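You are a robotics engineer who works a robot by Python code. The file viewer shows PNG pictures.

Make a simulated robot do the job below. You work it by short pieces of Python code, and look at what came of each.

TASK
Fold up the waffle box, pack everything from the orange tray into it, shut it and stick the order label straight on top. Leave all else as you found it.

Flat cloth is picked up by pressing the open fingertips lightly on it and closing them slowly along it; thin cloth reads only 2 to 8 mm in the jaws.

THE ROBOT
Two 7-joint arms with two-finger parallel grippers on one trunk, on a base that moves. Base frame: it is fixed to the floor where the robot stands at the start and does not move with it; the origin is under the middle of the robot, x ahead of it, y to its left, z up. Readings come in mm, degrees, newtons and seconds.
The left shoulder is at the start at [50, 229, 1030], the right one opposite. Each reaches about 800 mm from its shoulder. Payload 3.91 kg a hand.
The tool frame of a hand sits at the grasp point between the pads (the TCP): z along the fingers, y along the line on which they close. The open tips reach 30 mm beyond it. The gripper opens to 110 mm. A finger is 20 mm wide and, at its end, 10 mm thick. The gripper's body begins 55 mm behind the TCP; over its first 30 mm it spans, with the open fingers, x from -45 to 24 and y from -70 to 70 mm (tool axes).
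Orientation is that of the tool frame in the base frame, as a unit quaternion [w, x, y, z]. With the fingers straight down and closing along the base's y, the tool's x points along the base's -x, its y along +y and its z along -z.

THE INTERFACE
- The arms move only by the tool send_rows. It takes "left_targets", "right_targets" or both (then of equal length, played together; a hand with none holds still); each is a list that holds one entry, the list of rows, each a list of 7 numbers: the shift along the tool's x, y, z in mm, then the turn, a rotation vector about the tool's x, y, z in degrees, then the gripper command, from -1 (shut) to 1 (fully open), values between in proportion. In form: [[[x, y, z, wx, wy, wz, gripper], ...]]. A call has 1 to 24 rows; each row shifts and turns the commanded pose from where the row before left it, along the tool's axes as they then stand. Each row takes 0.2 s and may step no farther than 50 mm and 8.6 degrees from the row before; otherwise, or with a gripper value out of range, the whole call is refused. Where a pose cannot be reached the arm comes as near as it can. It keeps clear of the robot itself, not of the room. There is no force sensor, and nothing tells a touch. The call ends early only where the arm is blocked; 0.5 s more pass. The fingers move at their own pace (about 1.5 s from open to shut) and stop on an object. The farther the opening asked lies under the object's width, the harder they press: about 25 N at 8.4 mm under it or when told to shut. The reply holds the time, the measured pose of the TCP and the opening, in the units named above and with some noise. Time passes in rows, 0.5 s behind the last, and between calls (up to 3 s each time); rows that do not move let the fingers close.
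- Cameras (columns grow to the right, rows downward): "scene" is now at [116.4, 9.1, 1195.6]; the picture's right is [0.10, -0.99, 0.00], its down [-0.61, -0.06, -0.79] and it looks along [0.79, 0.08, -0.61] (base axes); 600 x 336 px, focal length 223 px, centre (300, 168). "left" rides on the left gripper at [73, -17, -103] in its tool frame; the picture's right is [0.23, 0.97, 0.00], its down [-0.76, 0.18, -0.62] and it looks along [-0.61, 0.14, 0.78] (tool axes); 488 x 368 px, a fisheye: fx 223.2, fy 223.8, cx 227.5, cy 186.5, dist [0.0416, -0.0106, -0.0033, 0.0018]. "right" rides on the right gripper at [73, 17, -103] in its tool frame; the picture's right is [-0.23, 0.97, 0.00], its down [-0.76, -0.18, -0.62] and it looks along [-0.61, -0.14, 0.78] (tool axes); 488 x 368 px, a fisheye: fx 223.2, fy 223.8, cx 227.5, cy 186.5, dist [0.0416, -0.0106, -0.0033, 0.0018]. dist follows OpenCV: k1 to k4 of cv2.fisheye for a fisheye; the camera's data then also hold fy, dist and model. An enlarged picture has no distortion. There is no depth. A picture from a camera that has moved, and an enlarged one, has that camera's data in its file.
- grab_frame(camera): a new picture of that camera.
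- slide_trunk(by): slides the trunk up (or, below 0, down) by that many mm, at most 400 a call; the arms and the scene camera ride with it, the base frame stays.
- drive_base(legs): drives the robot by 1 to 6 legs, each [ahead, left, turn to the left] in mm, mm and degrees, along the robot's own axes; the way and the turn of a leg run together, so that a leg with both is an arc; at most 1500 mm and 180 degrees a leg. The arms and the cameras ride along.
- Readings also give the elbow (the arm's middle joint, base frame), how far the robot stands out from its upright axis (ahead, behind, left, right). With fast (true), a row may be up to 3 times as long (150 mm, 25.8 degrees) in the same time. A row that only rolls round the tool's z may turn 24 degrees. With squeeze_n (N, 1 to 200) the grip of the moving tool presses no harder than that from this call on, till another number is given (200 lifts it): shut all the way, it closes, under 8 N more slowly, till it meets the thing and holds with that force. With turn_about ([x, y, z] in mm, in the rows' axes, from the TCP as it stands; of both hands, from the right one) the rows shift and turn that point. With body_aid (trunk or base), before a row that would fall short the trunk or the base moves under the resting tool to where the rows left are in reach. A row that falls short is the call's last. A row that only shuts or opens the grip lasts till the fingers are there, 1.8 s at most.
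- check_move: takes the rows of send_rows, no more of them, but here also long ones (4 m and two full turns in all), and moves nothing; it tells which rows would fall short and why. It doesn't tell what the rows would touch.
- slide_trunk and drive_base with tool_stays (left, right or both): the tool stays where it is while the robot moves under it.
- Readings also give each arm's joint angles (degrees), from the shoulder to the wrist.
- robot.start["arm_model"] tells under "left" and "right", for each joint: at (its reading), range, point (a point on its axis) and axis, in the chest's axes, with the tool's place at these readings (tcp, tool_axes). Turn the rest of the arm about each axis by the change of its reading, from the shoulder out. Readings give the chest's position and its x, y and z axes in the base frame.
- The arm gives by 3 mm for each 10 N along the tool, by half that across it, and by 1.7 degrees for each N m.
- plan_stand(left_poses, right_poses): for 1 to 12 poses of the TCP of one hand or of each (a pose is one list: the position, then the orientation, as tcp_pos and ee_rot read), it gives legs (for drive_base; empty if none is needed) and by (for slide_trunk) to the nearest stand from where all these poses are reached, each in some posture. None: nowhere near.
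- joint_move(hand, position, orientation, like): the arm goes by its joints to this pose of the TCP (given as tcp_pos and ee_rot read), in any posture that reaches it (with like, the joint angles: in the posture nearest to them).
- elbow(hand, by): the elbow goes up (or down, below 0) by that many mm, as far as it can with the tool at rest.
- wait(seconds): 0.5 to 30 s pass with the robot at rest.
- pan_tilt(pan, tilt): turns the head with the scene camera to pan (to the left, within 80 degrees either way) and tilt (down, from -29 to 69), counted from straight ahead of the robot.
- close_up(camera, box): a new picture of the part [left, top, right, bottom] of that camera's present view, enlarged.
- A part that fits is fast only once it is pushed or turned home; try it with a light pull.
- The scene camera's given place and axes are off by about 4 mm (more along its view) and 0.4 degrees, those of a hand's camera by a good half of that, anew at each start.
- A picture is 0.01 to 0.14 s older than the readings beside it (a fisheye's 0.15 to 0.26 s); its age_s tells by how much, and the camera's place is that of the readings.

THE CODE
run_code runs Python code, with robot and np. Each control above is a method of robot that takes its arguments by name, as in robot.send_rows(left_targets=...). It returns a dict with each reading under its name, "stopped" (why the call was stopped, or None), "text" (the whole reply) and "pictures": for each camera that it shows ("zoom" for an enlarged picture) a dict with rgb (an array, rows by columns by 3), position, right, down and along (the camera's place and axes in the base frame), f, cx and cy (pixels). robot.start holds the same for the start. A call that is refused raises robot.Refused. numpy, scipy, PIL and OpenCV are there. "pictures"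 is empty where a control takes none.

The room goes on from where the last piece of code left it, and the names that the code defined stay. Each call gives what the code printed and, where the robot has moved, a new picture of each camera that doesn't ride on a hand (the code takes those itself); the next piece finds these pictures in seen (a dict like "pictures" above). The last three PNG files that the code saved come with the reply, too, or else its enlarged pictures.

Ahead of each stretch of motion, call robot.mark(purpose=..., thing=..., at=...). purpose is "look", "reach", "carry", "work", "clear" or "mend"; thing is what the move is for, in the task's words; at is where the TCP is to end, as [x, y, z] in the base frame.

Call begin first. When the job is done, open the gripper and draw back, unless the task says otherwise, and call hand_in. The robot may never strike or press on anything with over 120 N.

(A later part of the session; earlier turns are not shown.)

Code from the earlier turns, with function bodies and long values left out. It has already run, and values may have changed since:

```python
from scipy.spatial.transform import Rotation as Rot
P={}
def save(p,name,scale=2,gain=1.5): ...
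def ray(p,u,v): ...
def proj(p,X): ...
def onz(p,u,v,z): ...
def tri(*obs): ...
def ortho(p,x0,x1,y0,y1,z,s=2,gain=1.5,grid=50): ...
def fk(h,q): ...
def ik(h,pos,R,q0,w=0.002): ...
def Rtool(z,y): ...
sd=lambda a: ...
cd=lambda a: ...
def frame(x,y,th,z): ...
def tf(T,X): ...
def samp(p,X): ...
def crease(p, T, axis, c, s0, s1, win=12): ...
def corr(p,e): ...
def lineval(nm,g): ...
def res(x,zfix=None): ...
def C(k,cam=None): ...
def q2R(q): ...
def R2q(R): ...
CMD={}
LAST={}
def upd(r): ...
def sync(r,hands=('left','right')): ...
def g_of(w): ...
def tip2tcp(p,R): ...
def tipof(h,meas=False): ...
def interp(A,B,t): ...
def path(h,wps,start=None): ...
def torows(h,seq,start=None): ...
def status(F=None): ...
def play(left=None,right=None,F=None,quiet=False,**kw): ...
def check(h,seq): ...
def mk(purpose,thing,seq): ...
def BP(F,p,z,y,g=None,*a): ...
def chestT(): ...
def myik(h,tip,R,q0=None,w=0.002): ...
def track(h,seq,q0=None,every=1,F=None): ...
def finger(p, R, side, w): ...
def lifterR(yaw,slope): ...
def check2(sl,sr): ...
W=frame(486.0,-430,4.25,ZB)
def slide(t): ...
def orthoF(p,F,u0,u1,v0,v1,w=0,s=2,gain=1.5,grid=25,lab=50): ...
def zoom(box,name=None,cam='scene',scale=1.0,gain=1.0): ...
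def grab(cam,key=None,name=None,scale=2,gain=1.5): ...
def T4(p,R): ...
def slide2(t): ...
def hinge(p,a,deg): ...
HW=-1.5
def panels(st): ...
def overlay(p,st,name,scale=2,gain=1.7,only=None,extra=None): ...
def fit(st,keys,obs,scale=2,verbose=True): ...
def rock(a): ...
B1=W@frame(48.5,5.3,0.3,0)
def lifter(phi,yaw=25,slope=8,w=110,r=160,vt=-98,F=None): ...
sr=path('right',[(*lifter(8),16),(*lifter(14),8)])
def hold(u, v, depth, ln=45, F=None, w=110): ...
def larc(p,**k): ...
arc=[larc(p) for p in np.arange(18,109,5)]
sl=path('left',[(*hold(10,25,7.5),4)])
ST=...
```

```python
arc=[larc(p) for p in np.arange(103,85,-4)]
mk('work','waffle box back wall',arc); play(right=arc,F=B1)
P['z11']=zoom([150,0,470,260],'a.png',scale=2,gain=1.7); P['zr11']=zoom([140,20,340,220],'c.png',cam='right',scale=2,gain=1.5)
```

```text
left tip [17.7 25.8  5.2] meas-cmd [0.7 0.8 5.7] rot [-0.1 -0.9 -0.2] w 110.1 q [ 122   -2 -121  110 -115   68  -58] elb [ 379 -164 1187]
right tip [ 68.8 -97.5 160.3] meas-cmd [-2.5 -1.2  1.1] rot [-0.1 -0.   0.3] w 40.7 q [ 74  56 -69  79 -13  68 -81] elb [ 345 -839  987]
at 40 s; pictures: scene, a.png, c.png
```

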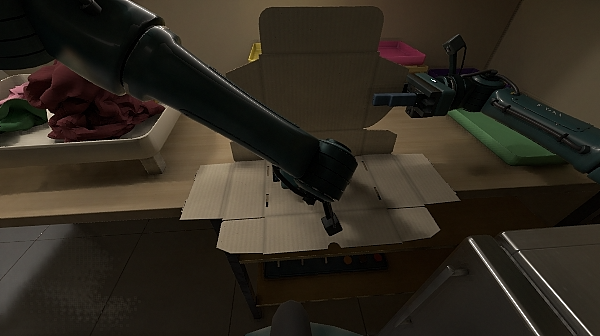

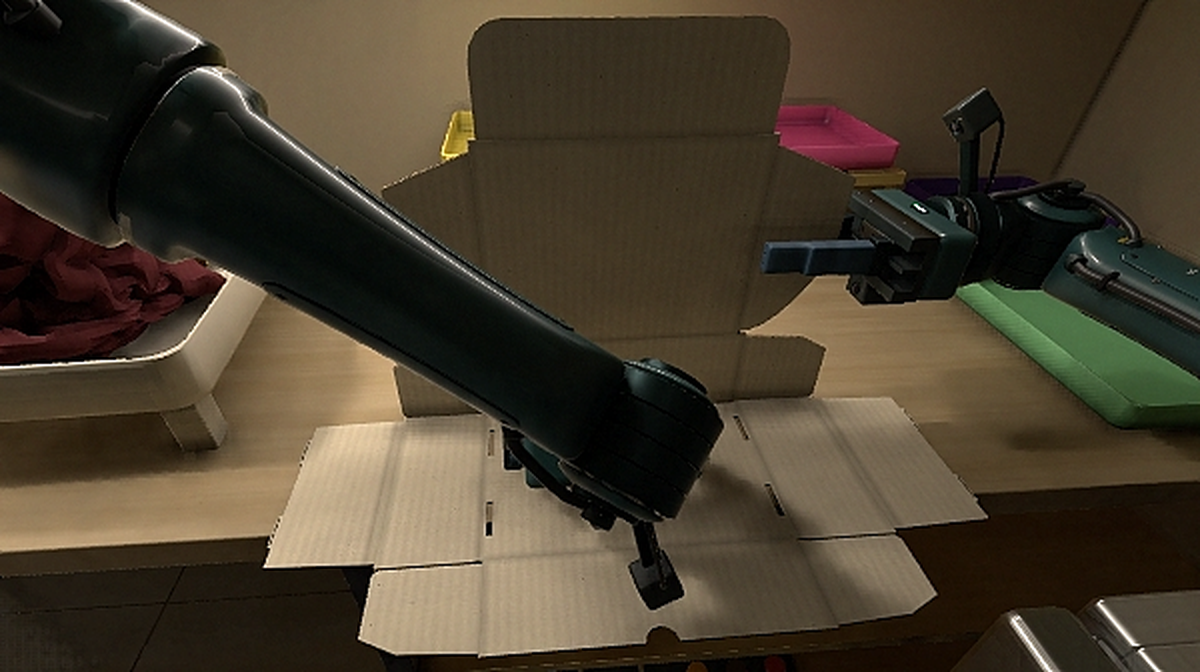

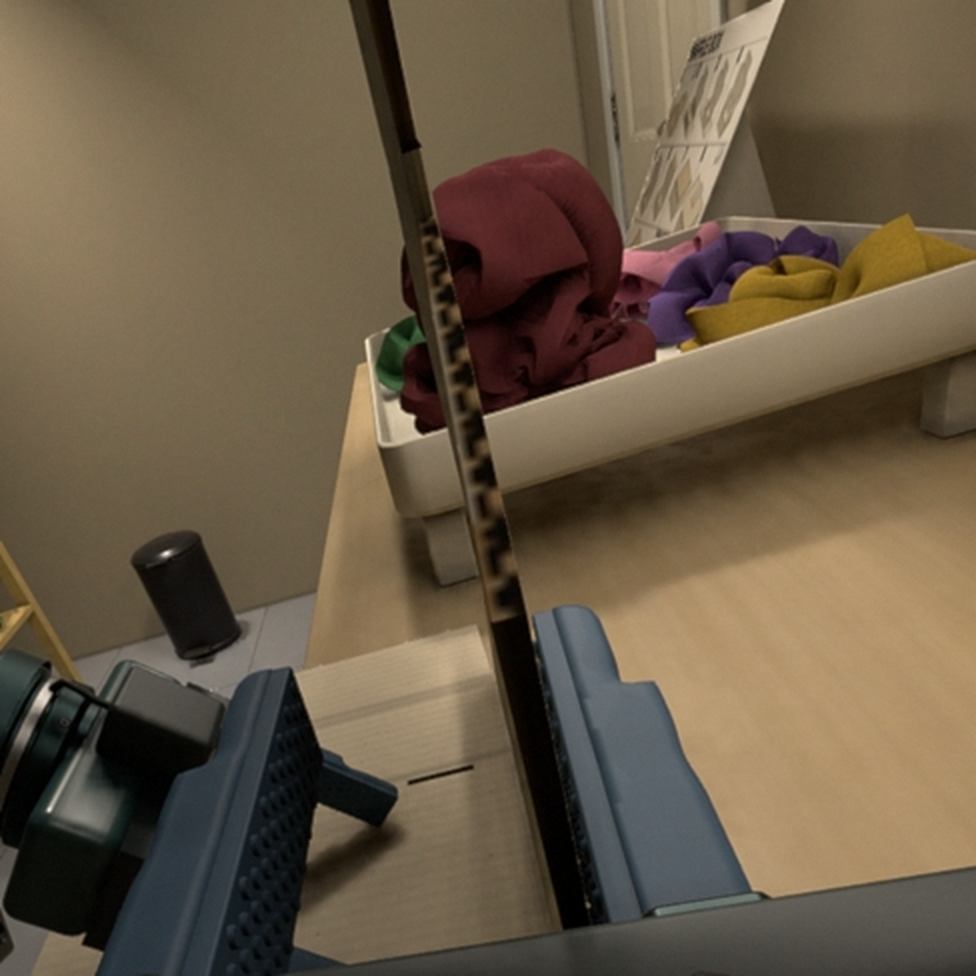

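```python
ST=fit(dict(ST,tilt=0,B=87,lid=2,F=0,fR=0),['u','v','th','B','lid','fR','tuck'],[('z11','base',(-83,-117),(799,538)),('z11','base',(-83,117),(481,562)),('z11','iR',(-76,-269),(988,516)),('z11','iR',(76,-269),(892,397)),('z11','iL',(-76,269),(263,567)),('z11','iL',(76,269),(315,427)),
('z11','lid',(157,-107),(741,331)),('z11','lid',(313,-107),(779,134)),('z11','lid',(313,107),(468,141)),('z11','fR',(287,-170.5),(854,177)),('z11','fL',(287,170.5),(382,189)),('z11','eBR',(137,-191.5),(826,347)),('z11','eBL',(137,191.5),(393,368)),('zr11','fR',(287,-170.5,-1.5),(507,617)),('zr11','lid',(311,-107,-1.5),(425,215)) ][:-1])
overlay('z11',ST,'a.png'); overlay('zr11',ST,'b.png',gain=1)
```

```text
{'u': 48.5, 'v': 5.0, 'th': 0.5, 'B': 85.6, 'lid': 3.2, 'fR': 4.1, 'tuck': -0.3} res [0.6 0.8 1.4 1.7 1.  1.9 3.1 1.2 1.2 2.4 2.2 1.1 0.7 1.9]
at 40 s; pictures: a.png, b.png
```

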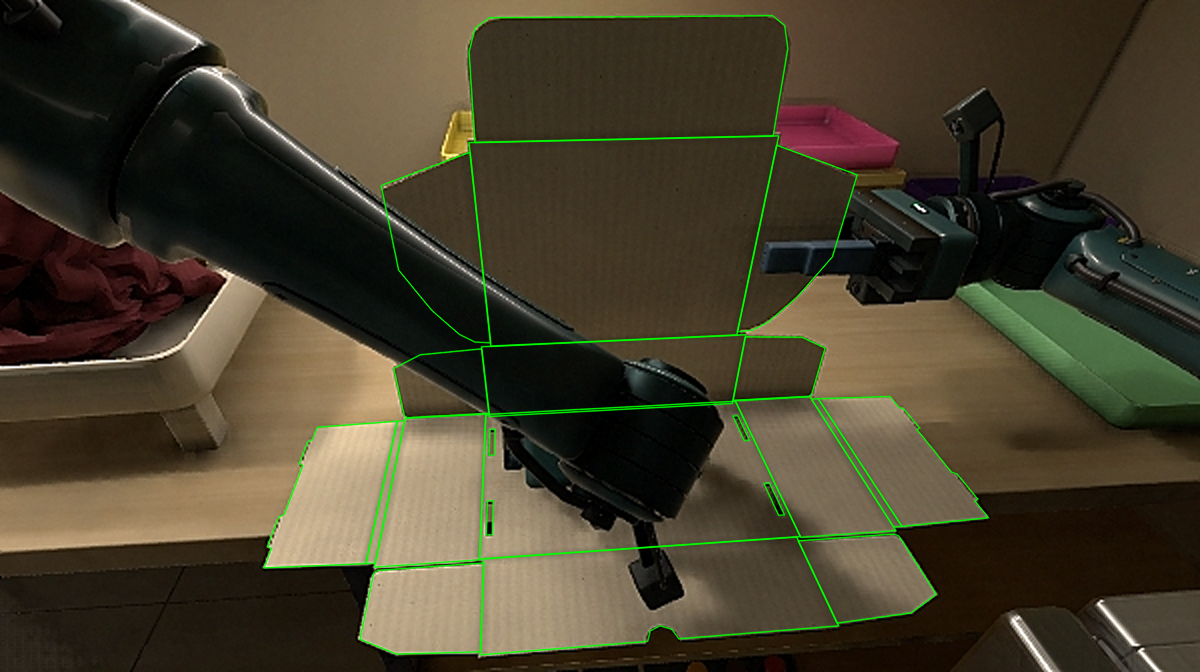

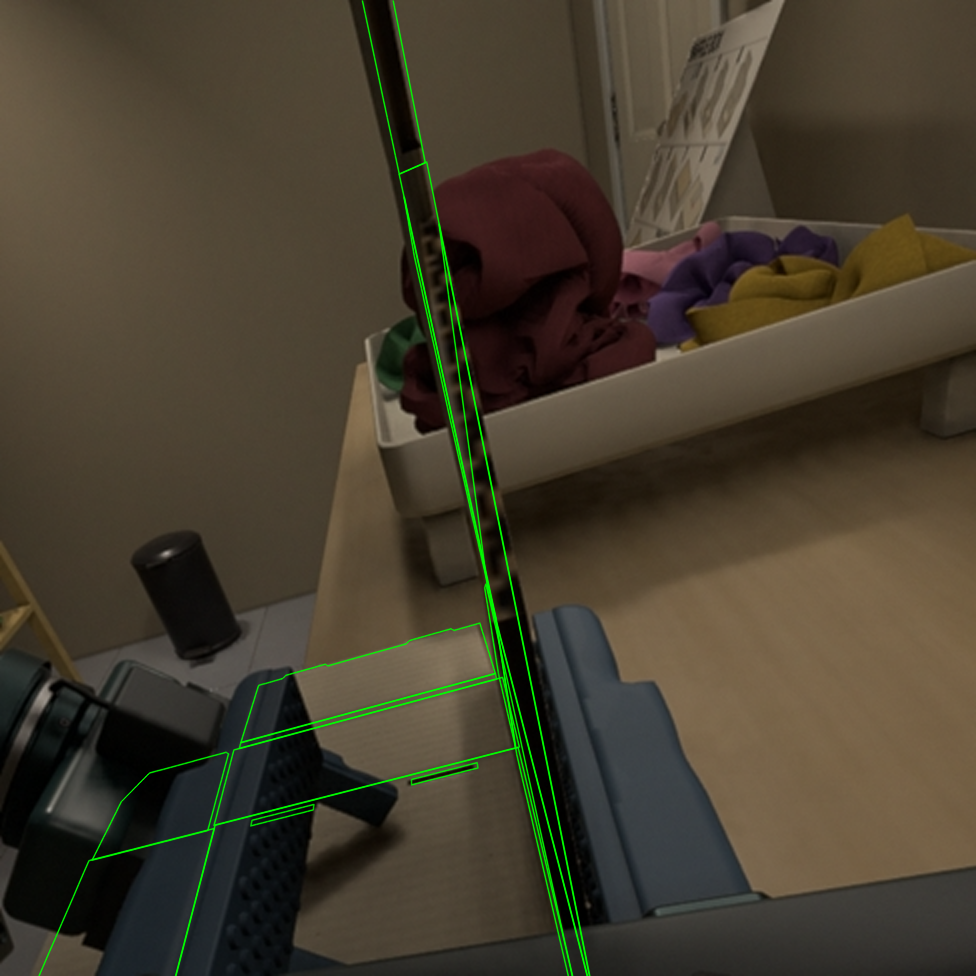

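```python
def lifter2(phi,r,roll,w=40,vt=-97):
    Rl=lifterR(0,2); Rr=(B1@hinge([81.4,0,HW],[0,-1,0],roll))[:3,:3]@Rl
    p=tf(B1@hinge([81.4,0,HW],[0,-1,0],phi),[81.4+r,vt,-3])
    return (finger(p,Rr,1,w),Rr,g_of(w))
arc=[lifter2(p,np.interp(p,[87,110],[160,120]),np.interp(p,[87,110,127],[87,108,118])) for p in np.arange(91,128,4)]
check('right',arc)
mk('work','waffle box back wall',arc); play(right=arc,F=B1)
P['z12']=zoom([150,20,470,280],'a.png',scale=2,gain=1.7); grab('right','r12','b.png',gain=1)
```

```text
right every row is in reach
left tip [17.8 25.9  5.2] meas-cmd [0.8 0.9 5.7] rot [-0.1 -0.9 -0.2] w 110.1 q [ 122   -2 -121  110 -115   68  -58] elb [ 379 -164 1187]
right tip [ -8.8 -98.5  85.6] meas-cmd [-1.5 -2.2 -0.3] rot [-0.1 -0.3 -0.4] w 40.9 q [  56   67  -63   97  -10   61 -123] elb [ 278 -876  963]
at 43 s; pictures: scene, a.png, b.png
```

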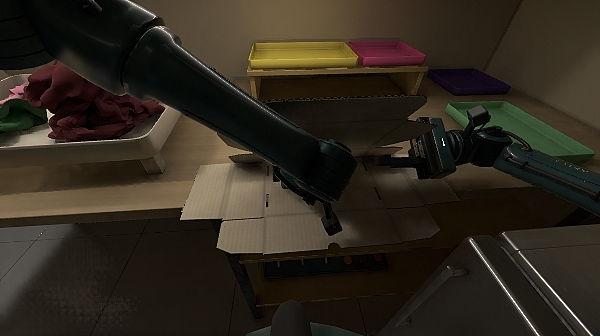

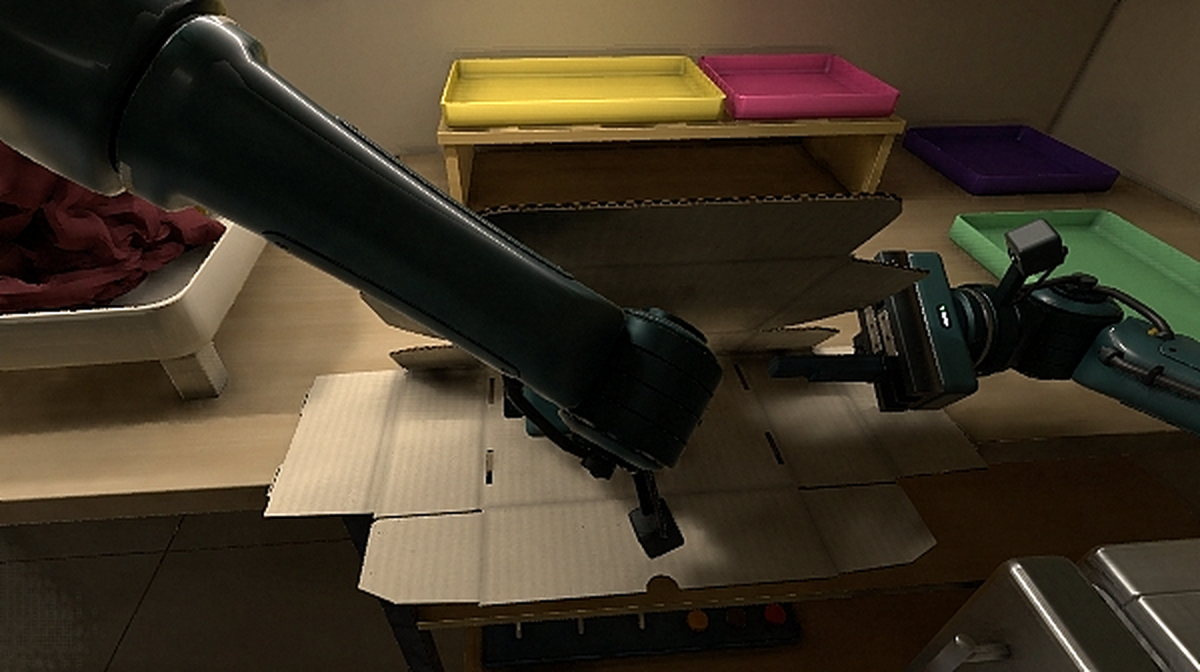

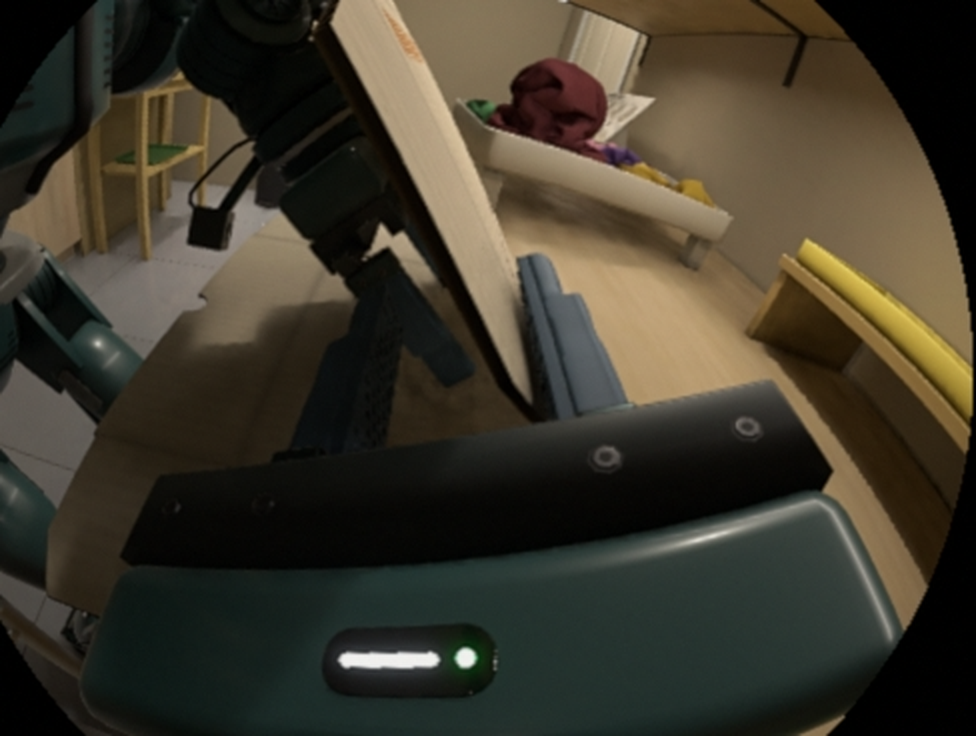

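```python
s12=fit(dict(ST,B=125,lid=3),['B','lid','fR','tuck'],[('z12','lid',(313,-107),(852,255)),('z12','fR',(287,-170.5),(927,271)),('z12','eBR',(137,-191.5),(838,331)),('z12','eBL',(137,191.5),(390,355)),('z12','tuck',(376,-96),(896,197)),('z12','lid',(157,-107),(752,334))])
arc=[lifter2(p,np.interp(p,[87,110],[135,120]),np.interp(p,[78,110,127],[82,108,118]),w=np.interp(p,[78,110],[56,40])) for p in np.linspace(121,78,8)]
mk('work','waffle box back wall',arc); play(right=arc,F=B1)
P['z13']=zoom([150,0,470,260],'a.png',scale=2,gain=1.7); grab('right','r13','b.png',gain=1)
```

```text
{'B': 127.7, 'lid': 0.1, 'fR': 1.4, 'tuck': -1.8} res [0.4 2.  1.8 0.9 2.7 2.2]
left tip [17.7 25.9  5.2] meas-cmd [0.7 0.9 5.7] rot [-0.  -0.9 -0.1] w 110.1 q [ 122   -2 -120  110 -114   68  -58] elb [ 380 -164 1186]
right tip [ 81.9 -97.6 134.1] meas-cmd [-1.4 -1.6 -0. ] rot [ 0.1 -0.   0.3] w 56.2 q [ 74  53 -73  74 -11  70 -80] elb [ 351 -833  981]
at 45 s; pictures: scene, a.png, b.png
```

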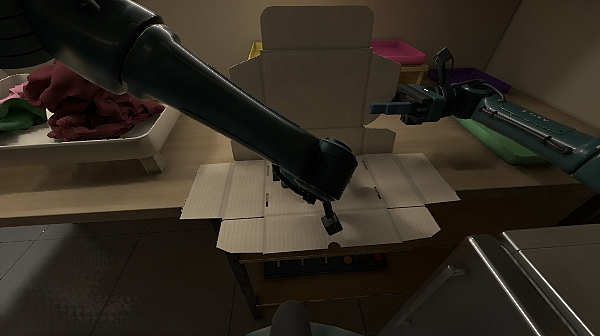

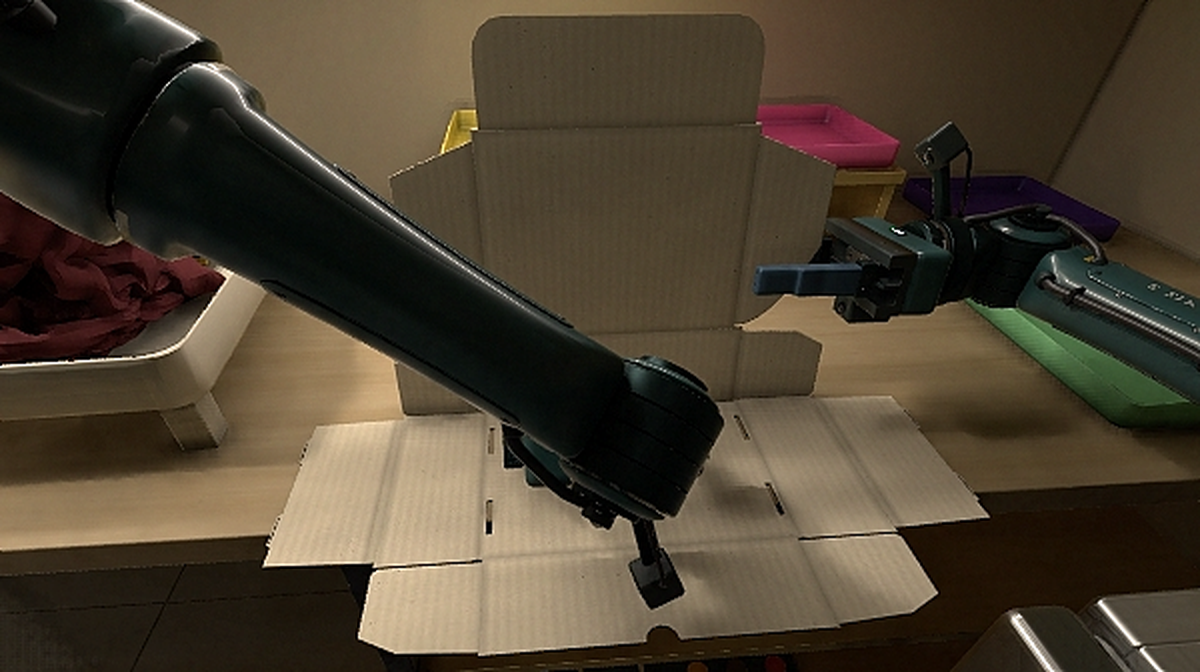

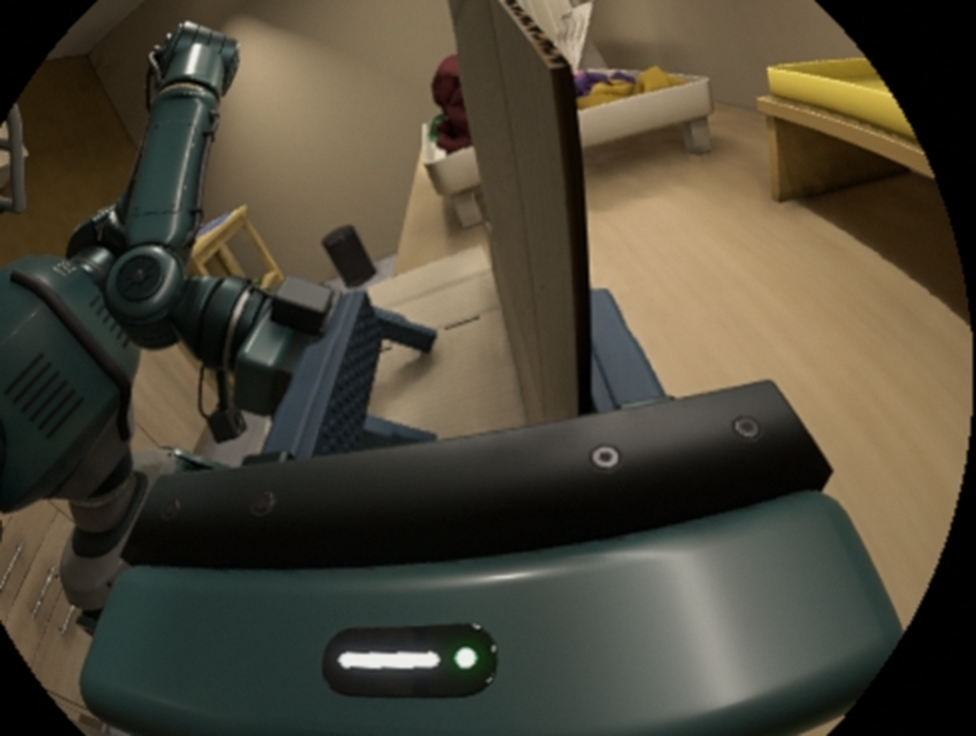

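```python
ST=fit(dict(ST,B=80,lid=0),['B','lid','fR','tuck'],[('z13','lid',(157,-107),(736,325)),('z13','lid',(313,-107),(761,124)),('z13','lid',(313,107),(471,129)),('z13','fR',(287,-170.5),(835,166)),('z13','fL',(287,170.5),(390,177)),('z13','eBR',(137,-191.5),(821,344)),('z13','eBL',(137,191.5),(395,366)),('r13','fR',(287,-170.5,-1.5),(561,66))])
overlay('z13',ST,'a.png'); overlay('r13',ST,'b.png',gain=1)
P['zr13']=zoom([220,100,360,220],'c.png',cam='right',scale=2,gain=1.5)
```

```text
{'B': 79.3, 'lid': -0.9, 'fR': 3.3, 'tuck': -0.3} res [1.8 1.6 2.2 2.4 2.1 1.4 1.9 1.9]
at 45 s; pictures: a.png, b.png, c.png
```

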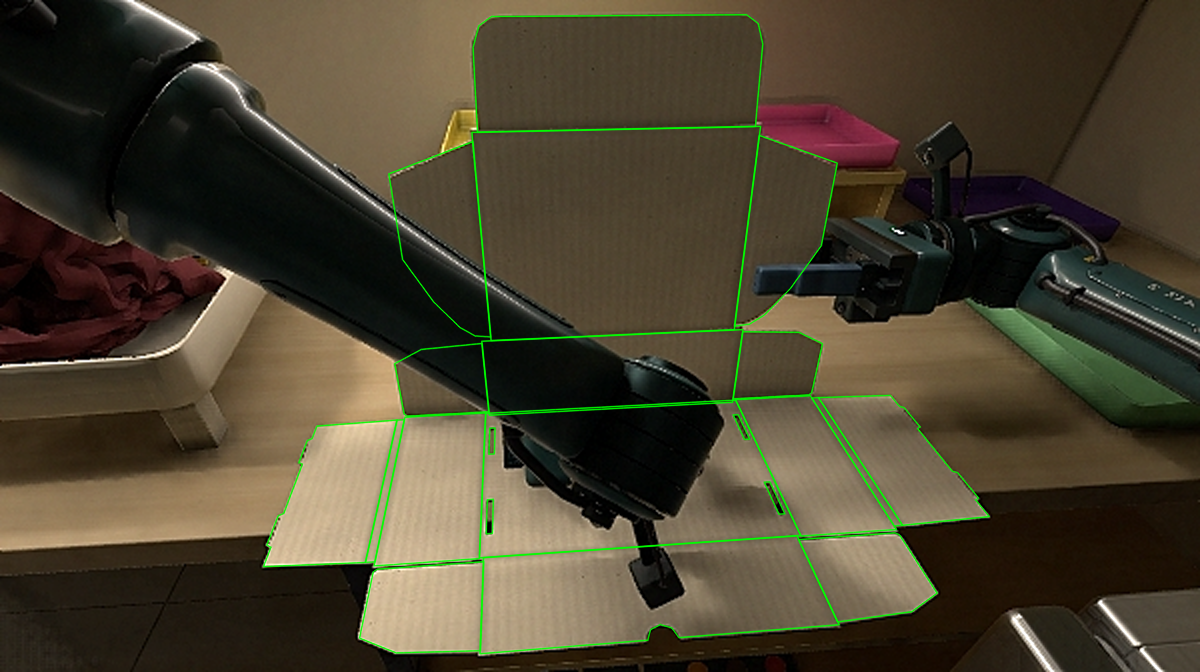

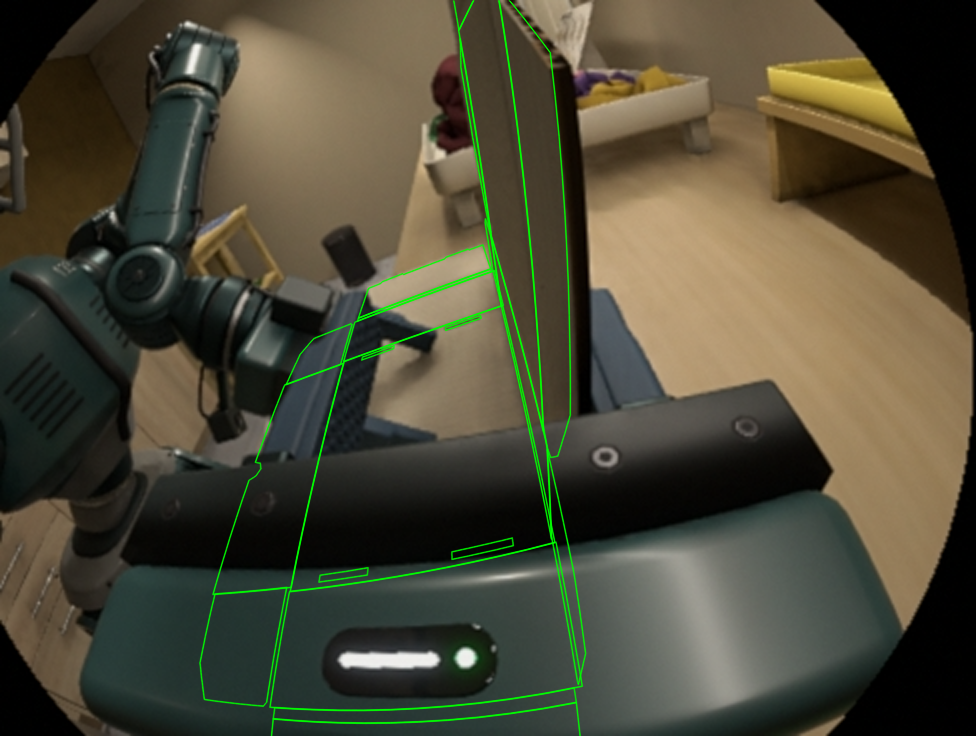

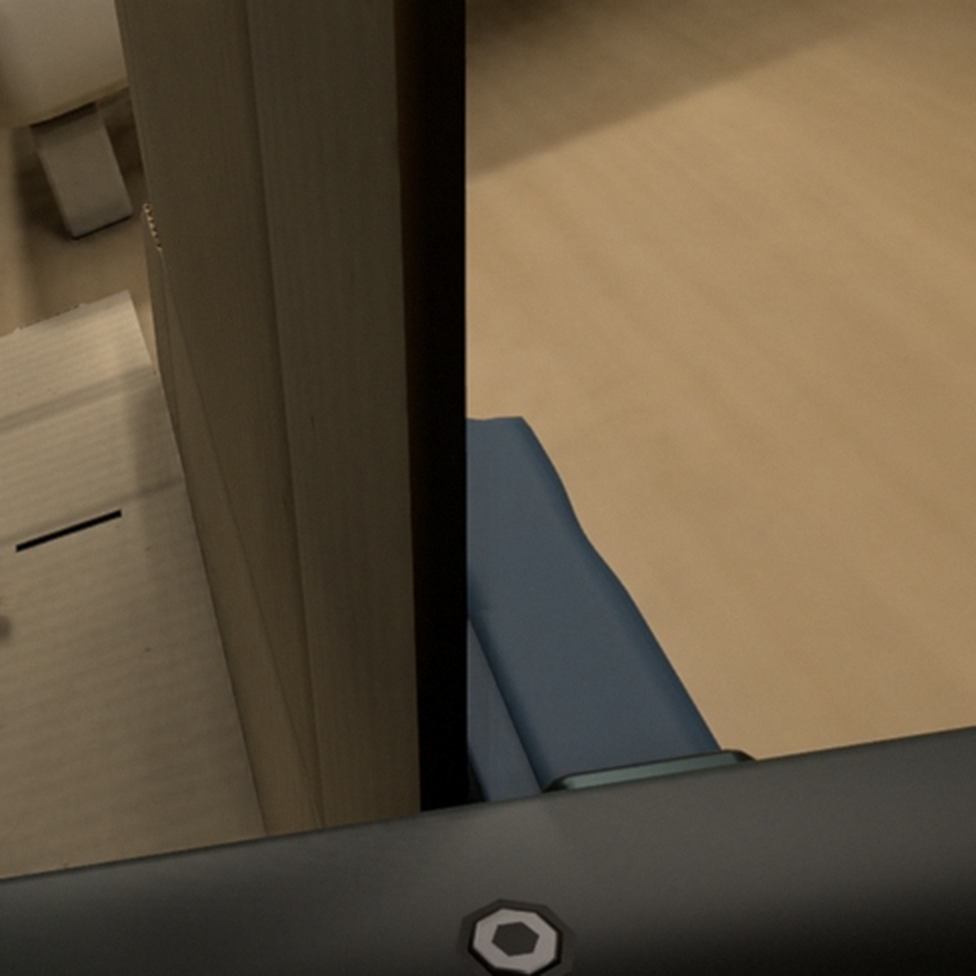

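```python
B1=W@frame(48.6,5.0,0.45,0); ST.update(u=48.6,v=5.0,th=0.45,fR=0,tuck=0)
def Bof(st): return panels(st)[0]['base']
def sideR(side,yaw,slope,F):
    # fingers point inward from that side (side=-1 right, +1 left), camera on top
    z=np.array([sd(yaw)*cd(slope),-side*cd(yaw)*cd(slope),-sd(slope)]); y=np.cross(z,[0,0,1.]); 
    return F[:3,:3]@Rtool(z,y)
def earpose(st,wl,n,e,s_,r,yaw,slope,gap=0):
    side=1 if n=='L' else -1; k='e'+wl+n; T=panels(dict(st,**{k:e}))[0][k]; su=1 if wl=='B' else -1
    R=sideR(side,yaw,slope,Bof(st)); nrm=-T[:3,2]
    p=tf(T,[su*(81.4+r),side*(115+s_),-3])+nrm*(10*(abs(nrm@R[:,0])+abs(nrm@R[:,1]))+gap)
    return (p,R,-1.0)
tp,Rr=tipof('right')
st=dict(ST,B=80)
p0=earpose(st,'B','R',0,56,33,0,38,gap=14)
print(tf(np.linalg.inv(B1),p0[0]),np.linalg.inv(B1)[:3,:3]@p0[1])
sq=path('right',[(tf(B1,[86,-195,128]),Rr,None,30),(tf(B1,[110,-215,80]),sideR(-1,0,25,B1),-1,16),(tf(B1,[114,-200,52]),p0[1],-1,14),(*p0,14)])
es=np.arange(0,149,7.4)
arc=[earpose(st,'B','R',e,np.interp(e,[0,60,148],[56,50,46]),np.interp(e,[0,90],[33,28]),np.interp(e,[30,148],[0,42]),np.interp(e,[0,148],[38,42])) for e in es]
check('right',sq+arc); track('right',sq+arc,every=5)
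mk('reach','waffle box right back ear',sq); play(right=sq,F=B1)
P['z14']=zoom([150,0,470,260],'a.png',scale=2,gain=1.7); grab('right','r14','b.png',gain=1)
```

```text
[ 113.44 -171.     26.36] [[ 0.    1.    0.  ]
 [ 0.62 -0.    0.79]
 [ 0.79  0.   -0.62]]
right every row is in reach
0 0.0 [ 74  54 -73  71 -11  73 -80] elb [-168 -393  130] wr [ 127 -335  134]
5 0.0 [ 81  51 -76  50 -21  92 -85] elb [-152 -382  148] wr [ 147 -414  152]
10 0.0 [ 89  48 -85  52 -41  89 -86] elb [-135 -368  174] wr [ 165 -367  187]
15 0.0 [ 86  52 -85  65 -42  81 -82] elb [-153 -385  164] wr [ 144 -339  166]
20 0.0 [ 87  61 -86  82 -44  71 -73] elb [-191 -413  169] wr [  97 -326  172]
25 0.0 [ 89  68 -89 101 -53  54 -52] elb [-226 -433  175] wr [  38 -289  177]
30 0.0 [ 94  68 -94 112 -72  42 -22] elb [-223 -431  184] wr [   6 -236  179]
34 0.0 [ 96  64 -97 116 -92  40   5] elb [-205 -422  191] wr [  -5 -198  179]
left tip [17.4 24.1  6.1] meas-cmd [ 0.4 -1.2  6.6] rot [-0.1 -0.9 -0.2] w 110.1 q [ 122   -2 -121  110 -115   68  -58] elb [ 380 -166 1189]
right tip [ 113.9 -176.2   29. ] meas-cmd [ 0.4 -5.2  2.7] rot [ 0.2 -0.4 -0.6] w 0.1 q [ 84  48 -82  57 -44  84 -84] elb [ 377 -808 1016]
at 48 s; pictures: scene, a.png, b.png
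```

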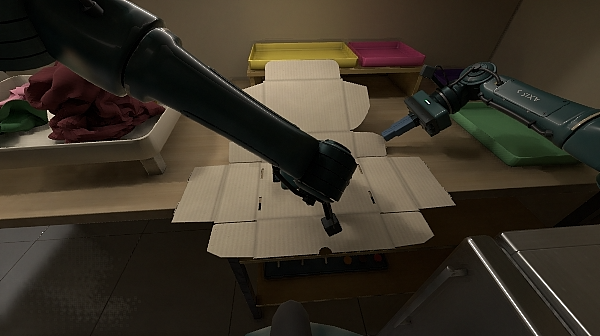

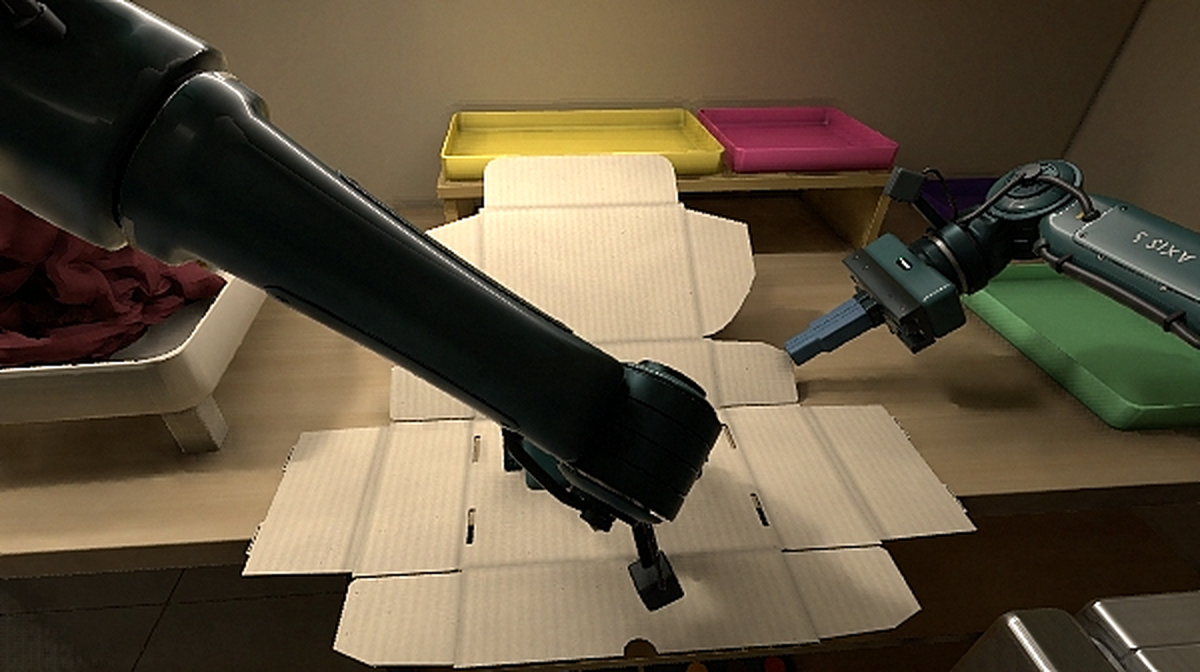

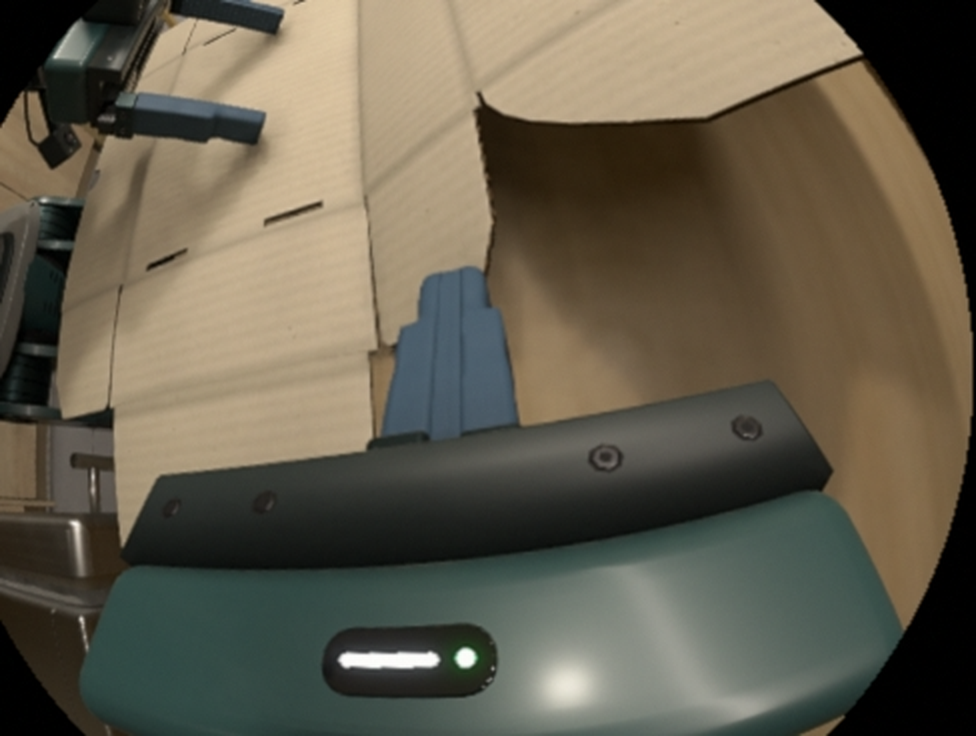

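```python
s14=fit(dict(ST,B=40,lid=0),['u','v','th','B','lid'],[('z14','base',(-83,-117),(783,550)),('z14','base',(-83,117),(461,571)),('z14','iR',(-76,-269),(976,529)),('z14','iR',(76,-269),(883,405)),('z14','iL',(-76,269),(243,573)),('z14','iL',(76,269),(302,433)),('z14','lid',(157,-107),(704,337)),('z14','lid',(313,-107),(681,204)),('z14','lid',(313,107),(481,208)),('z14','fR',(287,-170.5),(747,223)),('r14','fR',(287,-170.5),(862,56)),('r14','lid',(157,-107),(480,94))])
tp,Rr=tipof('right')
sq=path('right',[(tp+B1[:3,:3]@[0,-28,6],Rr,None,12)])
mk('mend','waffle box right back ear',sq); play(right=sq,F=B1)
P['z15']=zoom([150,0,470,260],'a.png',scale=2,gain=1.7); grab('right','r15','b.png',gain=1); overlay('z15',s14,'c.png')
```

```text
{'u': 40.8, 'v': 18.8, 'th': -0.2, 'B': 31.1, 'lid': 0.2} res [1.  1.1 2.2 1.3 2.3 0.3 1.8 2.8 2.1 1.2 9.9 0.9]
left tip [17.2 24.6  6. ] meas-cmd [ 0.2 -0.6  6.4] rot [ 0.  -1.1 -0.2] w 110.1 q [ 122   -3 -121  110 -115   68  -58] elb [ 380 -166 1189]
right tip [ 113.  -199.6   32.2] meas-cmd [-0.5 -0.6 -0.2] rot [-0.1 -0.1  0.2] w 0.1 q [ 85  48 -82  53 -44  88 -87] elb [ 377 -811 1016]
at 49 s; pictures: scene, a.png, b.png, c.png
```

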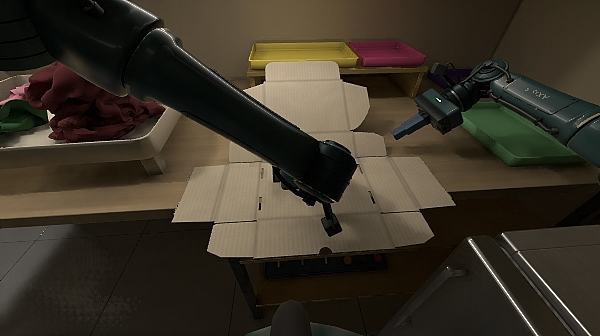

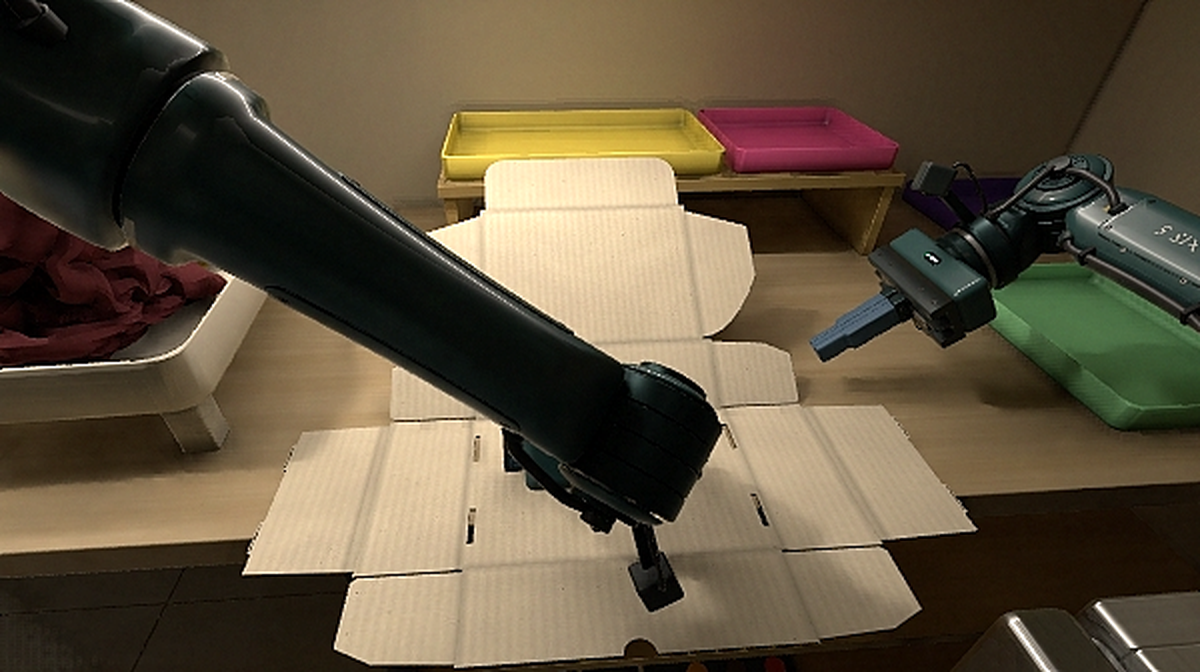

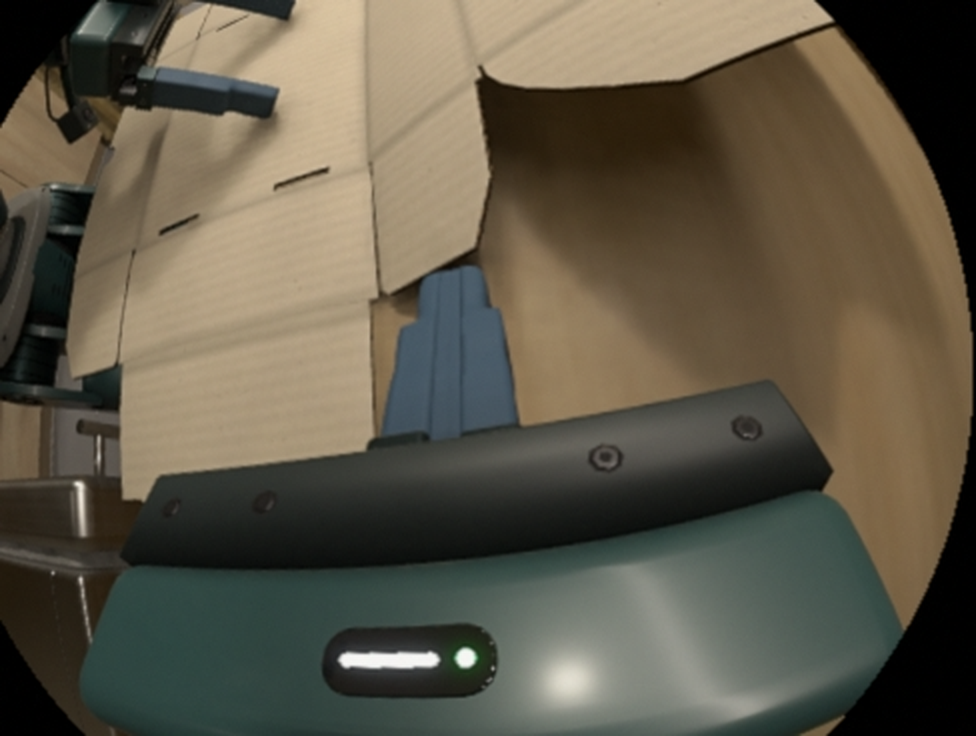

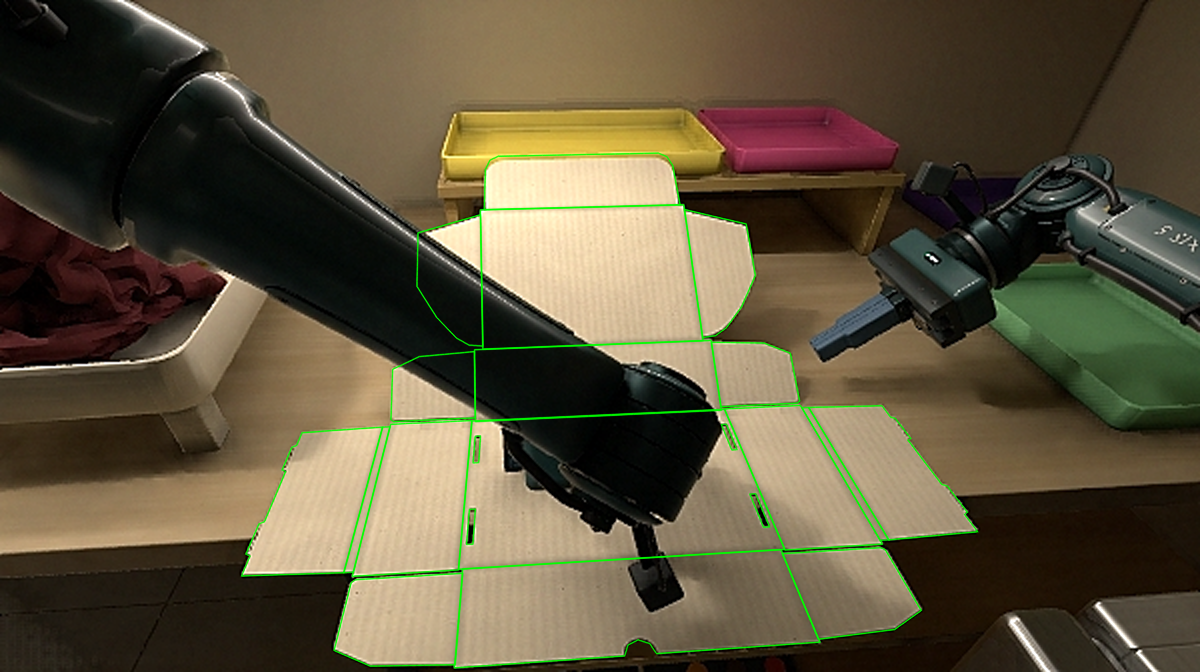

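```python
def toprow(p,x0=540,x1=640,y0=130,y1=190):
    g=p['rgb'][y0//2:y1//2,x0//2:x1//2].astype(float)[...,2].mean(1); d=np.diff(g); i=np.argmax(d); w=np.clip(d[i-2:i+3],0,None)
    return y0+2*(i-2+ (w*np.arange(5)).sum()/w.sum()+1)
P['z16']=zoom([150,0,470,260])
print([round(toprow(P[k]),2) for k in('z14','z15','z16')], LAST['time_s'])
P['z16b']=zoom([330,120,400,170],'a.png',scale=2,gain=1.5)
P['zr16']=zoom([150,20,270,160],'b.png',cam='right',scale=2,gain=1.3)
```

```text
[np.float64(154.49), np.float64(158.62), np.float64(158.6)] 48.8
at 49 s; pictures: a.png, b.png
```

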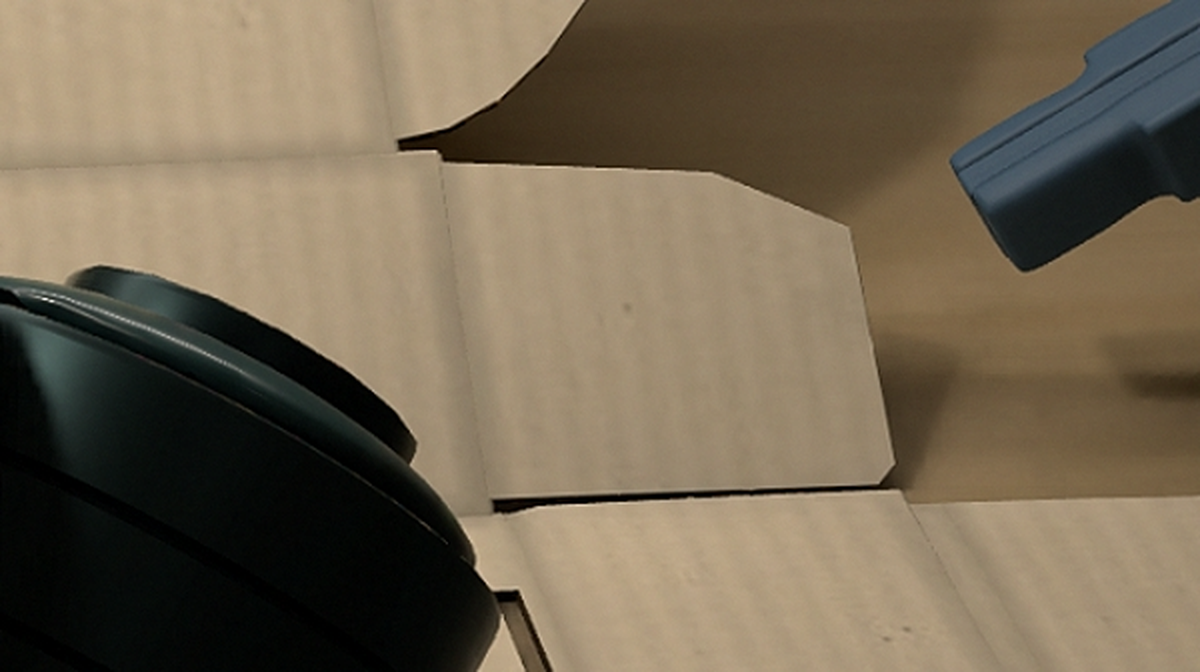

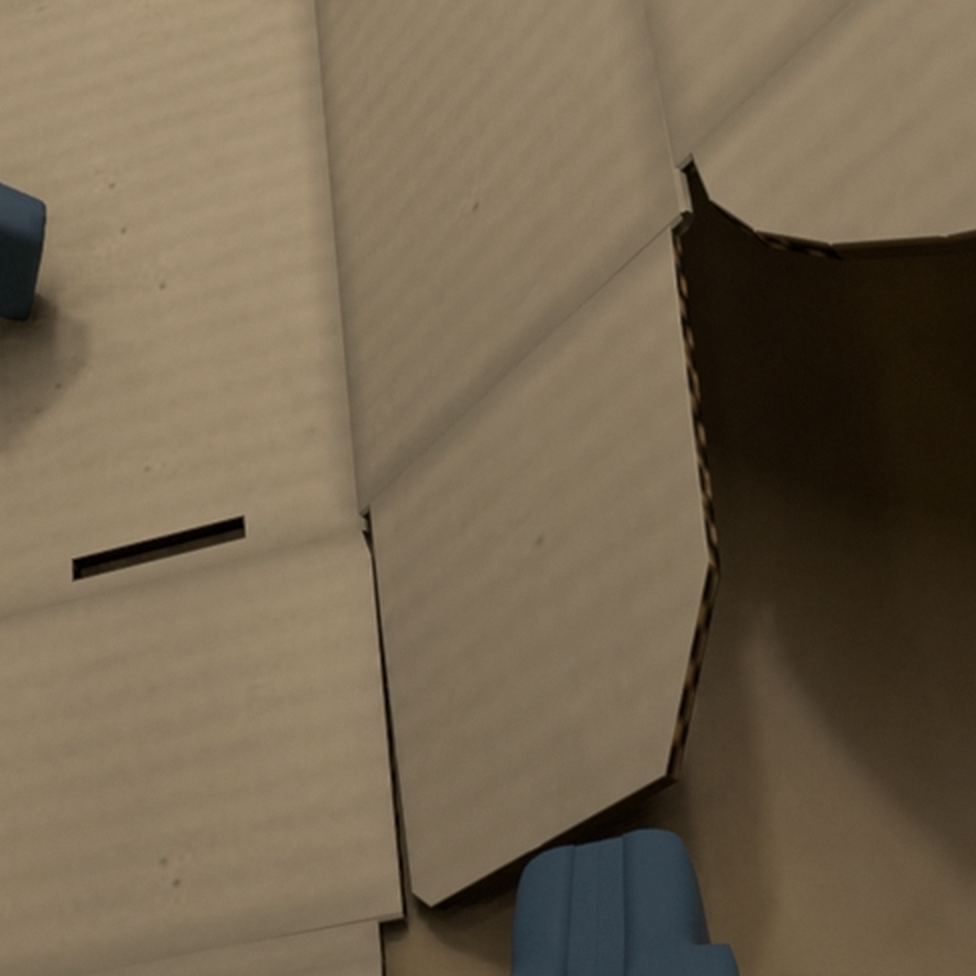

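```python
ST=fit(dict(s14,B=30),['B','lid'],[('z15','lid',(157,-107),(704,338)),('z15','lid',(313,-107),(681,206)),('z15','lid',(313,107),(481,210)),('z15','fR',(287,-170.5),(747,225)),('r15','lid',(157,-107),(482,68))]); ST['F']=0
B1=Bof(ST)
def frontpush(phi,ln=25,v=-72,d=22,gap=0,F=None,az=0):
    F=B1 if F is None else F
    R=Rot.from_euler('z',az,degrees=True).as_matrix()@Rtool([sd(ln),0,-cd(ln)],[0,1,0]); H=hinge([-81.4,0,HW],[0,1,0],phi)
    if phi<=90-ln:
        e=tf(H,[-154,v,-3]); p=e+d*R[:,2]+(10+gap)*R[:,0]
    else:
        nrm=-H[:3,2]; c=tf(H,[-154+d,v,-3])
        k=np.clip((phi-(180-ln-8))/16,0,1)   # the tip's other edge takes over
        p=c+R[:,0]*10*(1-2*k); p=p+nrm*(10*abs(nrm@R[:,0])+gap-(p-c)@nrm)
    return (tf(F,p),F[:3,:3]@R,-1.0)
arc=[frontpush(p) for p in np.arange(0,166,15)]
sv=list(LAST['chest position'])
for dz in (0,130,200):
    LAST['chest position']=[sv[0],sv[1],sv[2]+dz]; print(dz)
    track('right',arc,q0=[97,18,-107,135,-135,97,-60.],every=3)
LAST['chest position']=sv
```

```text
{'B': 29.3, 'lid': 2.3} res [2.  2.7 0.9 1.2 1.3]
0
0 37.4 [  87   35  -88  143 -108  102  -73] elb [ -93 -314  169] wr [-165  -23  179]
3 20.8 [  85   37  -71  143 -101  110  -79] elb [-100 -324  162] wr [-162  -38  232]
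6 0.0 [  86   41  -70  141 -104  107  -86] elb [-112 -342  169] wr [-144  -53  244]
9 0.0 [  84   41  -72  134 -109  103  -93] elb [-115 -345  160] wr [-108  -53  230]
11 0.0 [  82   41  -74  129 -113  100  -98] elb [-115 -344  153] wr [-76 -53 217]
130
0 3.4 [  84   33 -125  143 -146   85  -59] elb [ -94 -311  272] wr [-203  -50  171]
3 12.6 [  99   32 -122  143 -130   79  -62] elb [ -90 -306  342] wr [-173  -43  222]
6 0.0 [ 105   37 -121  140 -125   74  -69] elb [-106 -325  366] wr [-144  -53  244]
9 0.0 [ 103   36 -122  133 -126   70  -74] elb [-104 -324  360] wr [-108  -53  231]
11 0.0 [ 102   35 -123  126 -125   66  -79] elb [-100 -320  353] wr [-76 -53 217]
200
0 0.0 [  78   30 -133  134 -158   79  -55] elb [ -92 -295  308] wr [-206  -52  172]
3 0.0 [  86   33 -128  139 -148   79  -59] elb [ -91 -308  350] wr [-186  -52  224]
6 0.0 [  92   35 -125  135 -140   74  -66] elb [ -95 -317  378] wr [-144  -53  244]
9 0.0 [  92   34 -125  127 -138   68  -71] elb [ -93 -315  377] wr [-108  -53  231]
11 0.0 [  91   33 -125  120 -137   63  -75] elb [ -90 -309  373] wr [-76 -53 217]
at 49 s; pictures: none, as the robot has not moved
```

```python
robot.mark(purpose='reach',thing='waffle box front wall',at=[float(v) for v in CMD['right'][0]-85*W[:3,0]])
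r=robot.drive_base(legs=[[-85,0,0]],tool_stays='left'); print(r['text']); upd(r); status(B1)
```

```text
time_s: 51.2
left_tcp_pos: [527.9, -396.1, 881.9]
left_ee_rot: [0.39, -0.036, 0.92, 0.016]
left_width: 110.1
left_joint angles: [117.1, -1.6, -123.8, 94.1, -114.0, 60.8, -71.7]
left_elbow: [305.9, -164.9, 1167.3]
right_tcp_pos: [578.6, -642.0, 903.5]
right_ee_rot: [-0.321, 0.609, 0.662, 0.296]
right_width: 0.1
right_joint angles: [84.6, 47.8, -81.7, 52.8, -43.8, 87.9, -86.7]
right_elbow: [290.0, -814.0, 1013.6]
trunk travel left (down, up): [-254.0, 249.0]
robot x, y, heading: [-6.3, -388.0, 3.8]
stands out: [627.0, 295.0, 295.0, 508.0]
chest position: [-8.3, -389.4, 1032.9]
chest axes: [[0.9979, 0.0654, 0.0012], [-0.0654, 0.9979, -0.0001], [-0.0012, 0.0, 1.0]]
head pan, tilt: [-4.0, 41.9]
left tip [25.  12.1  7.4] meas-cmd [0.4 0.4 7.9] rot [ 0.1 -0.9 -0. ] w 110.1 q [ 117   -2 -124   94 -114   61  -72] elb [ 306 -165 1167]
right tip [  36.4 -213.4   31.3] meas-cmd [-87.1  -1.9  -1. ] rot [-0.2 -0.1  0. ] w 0.1 q [ 85  48 -82  53 -44  88 -87] elb [ 290 -814 1014]
at 51 s; pictures: scene
```

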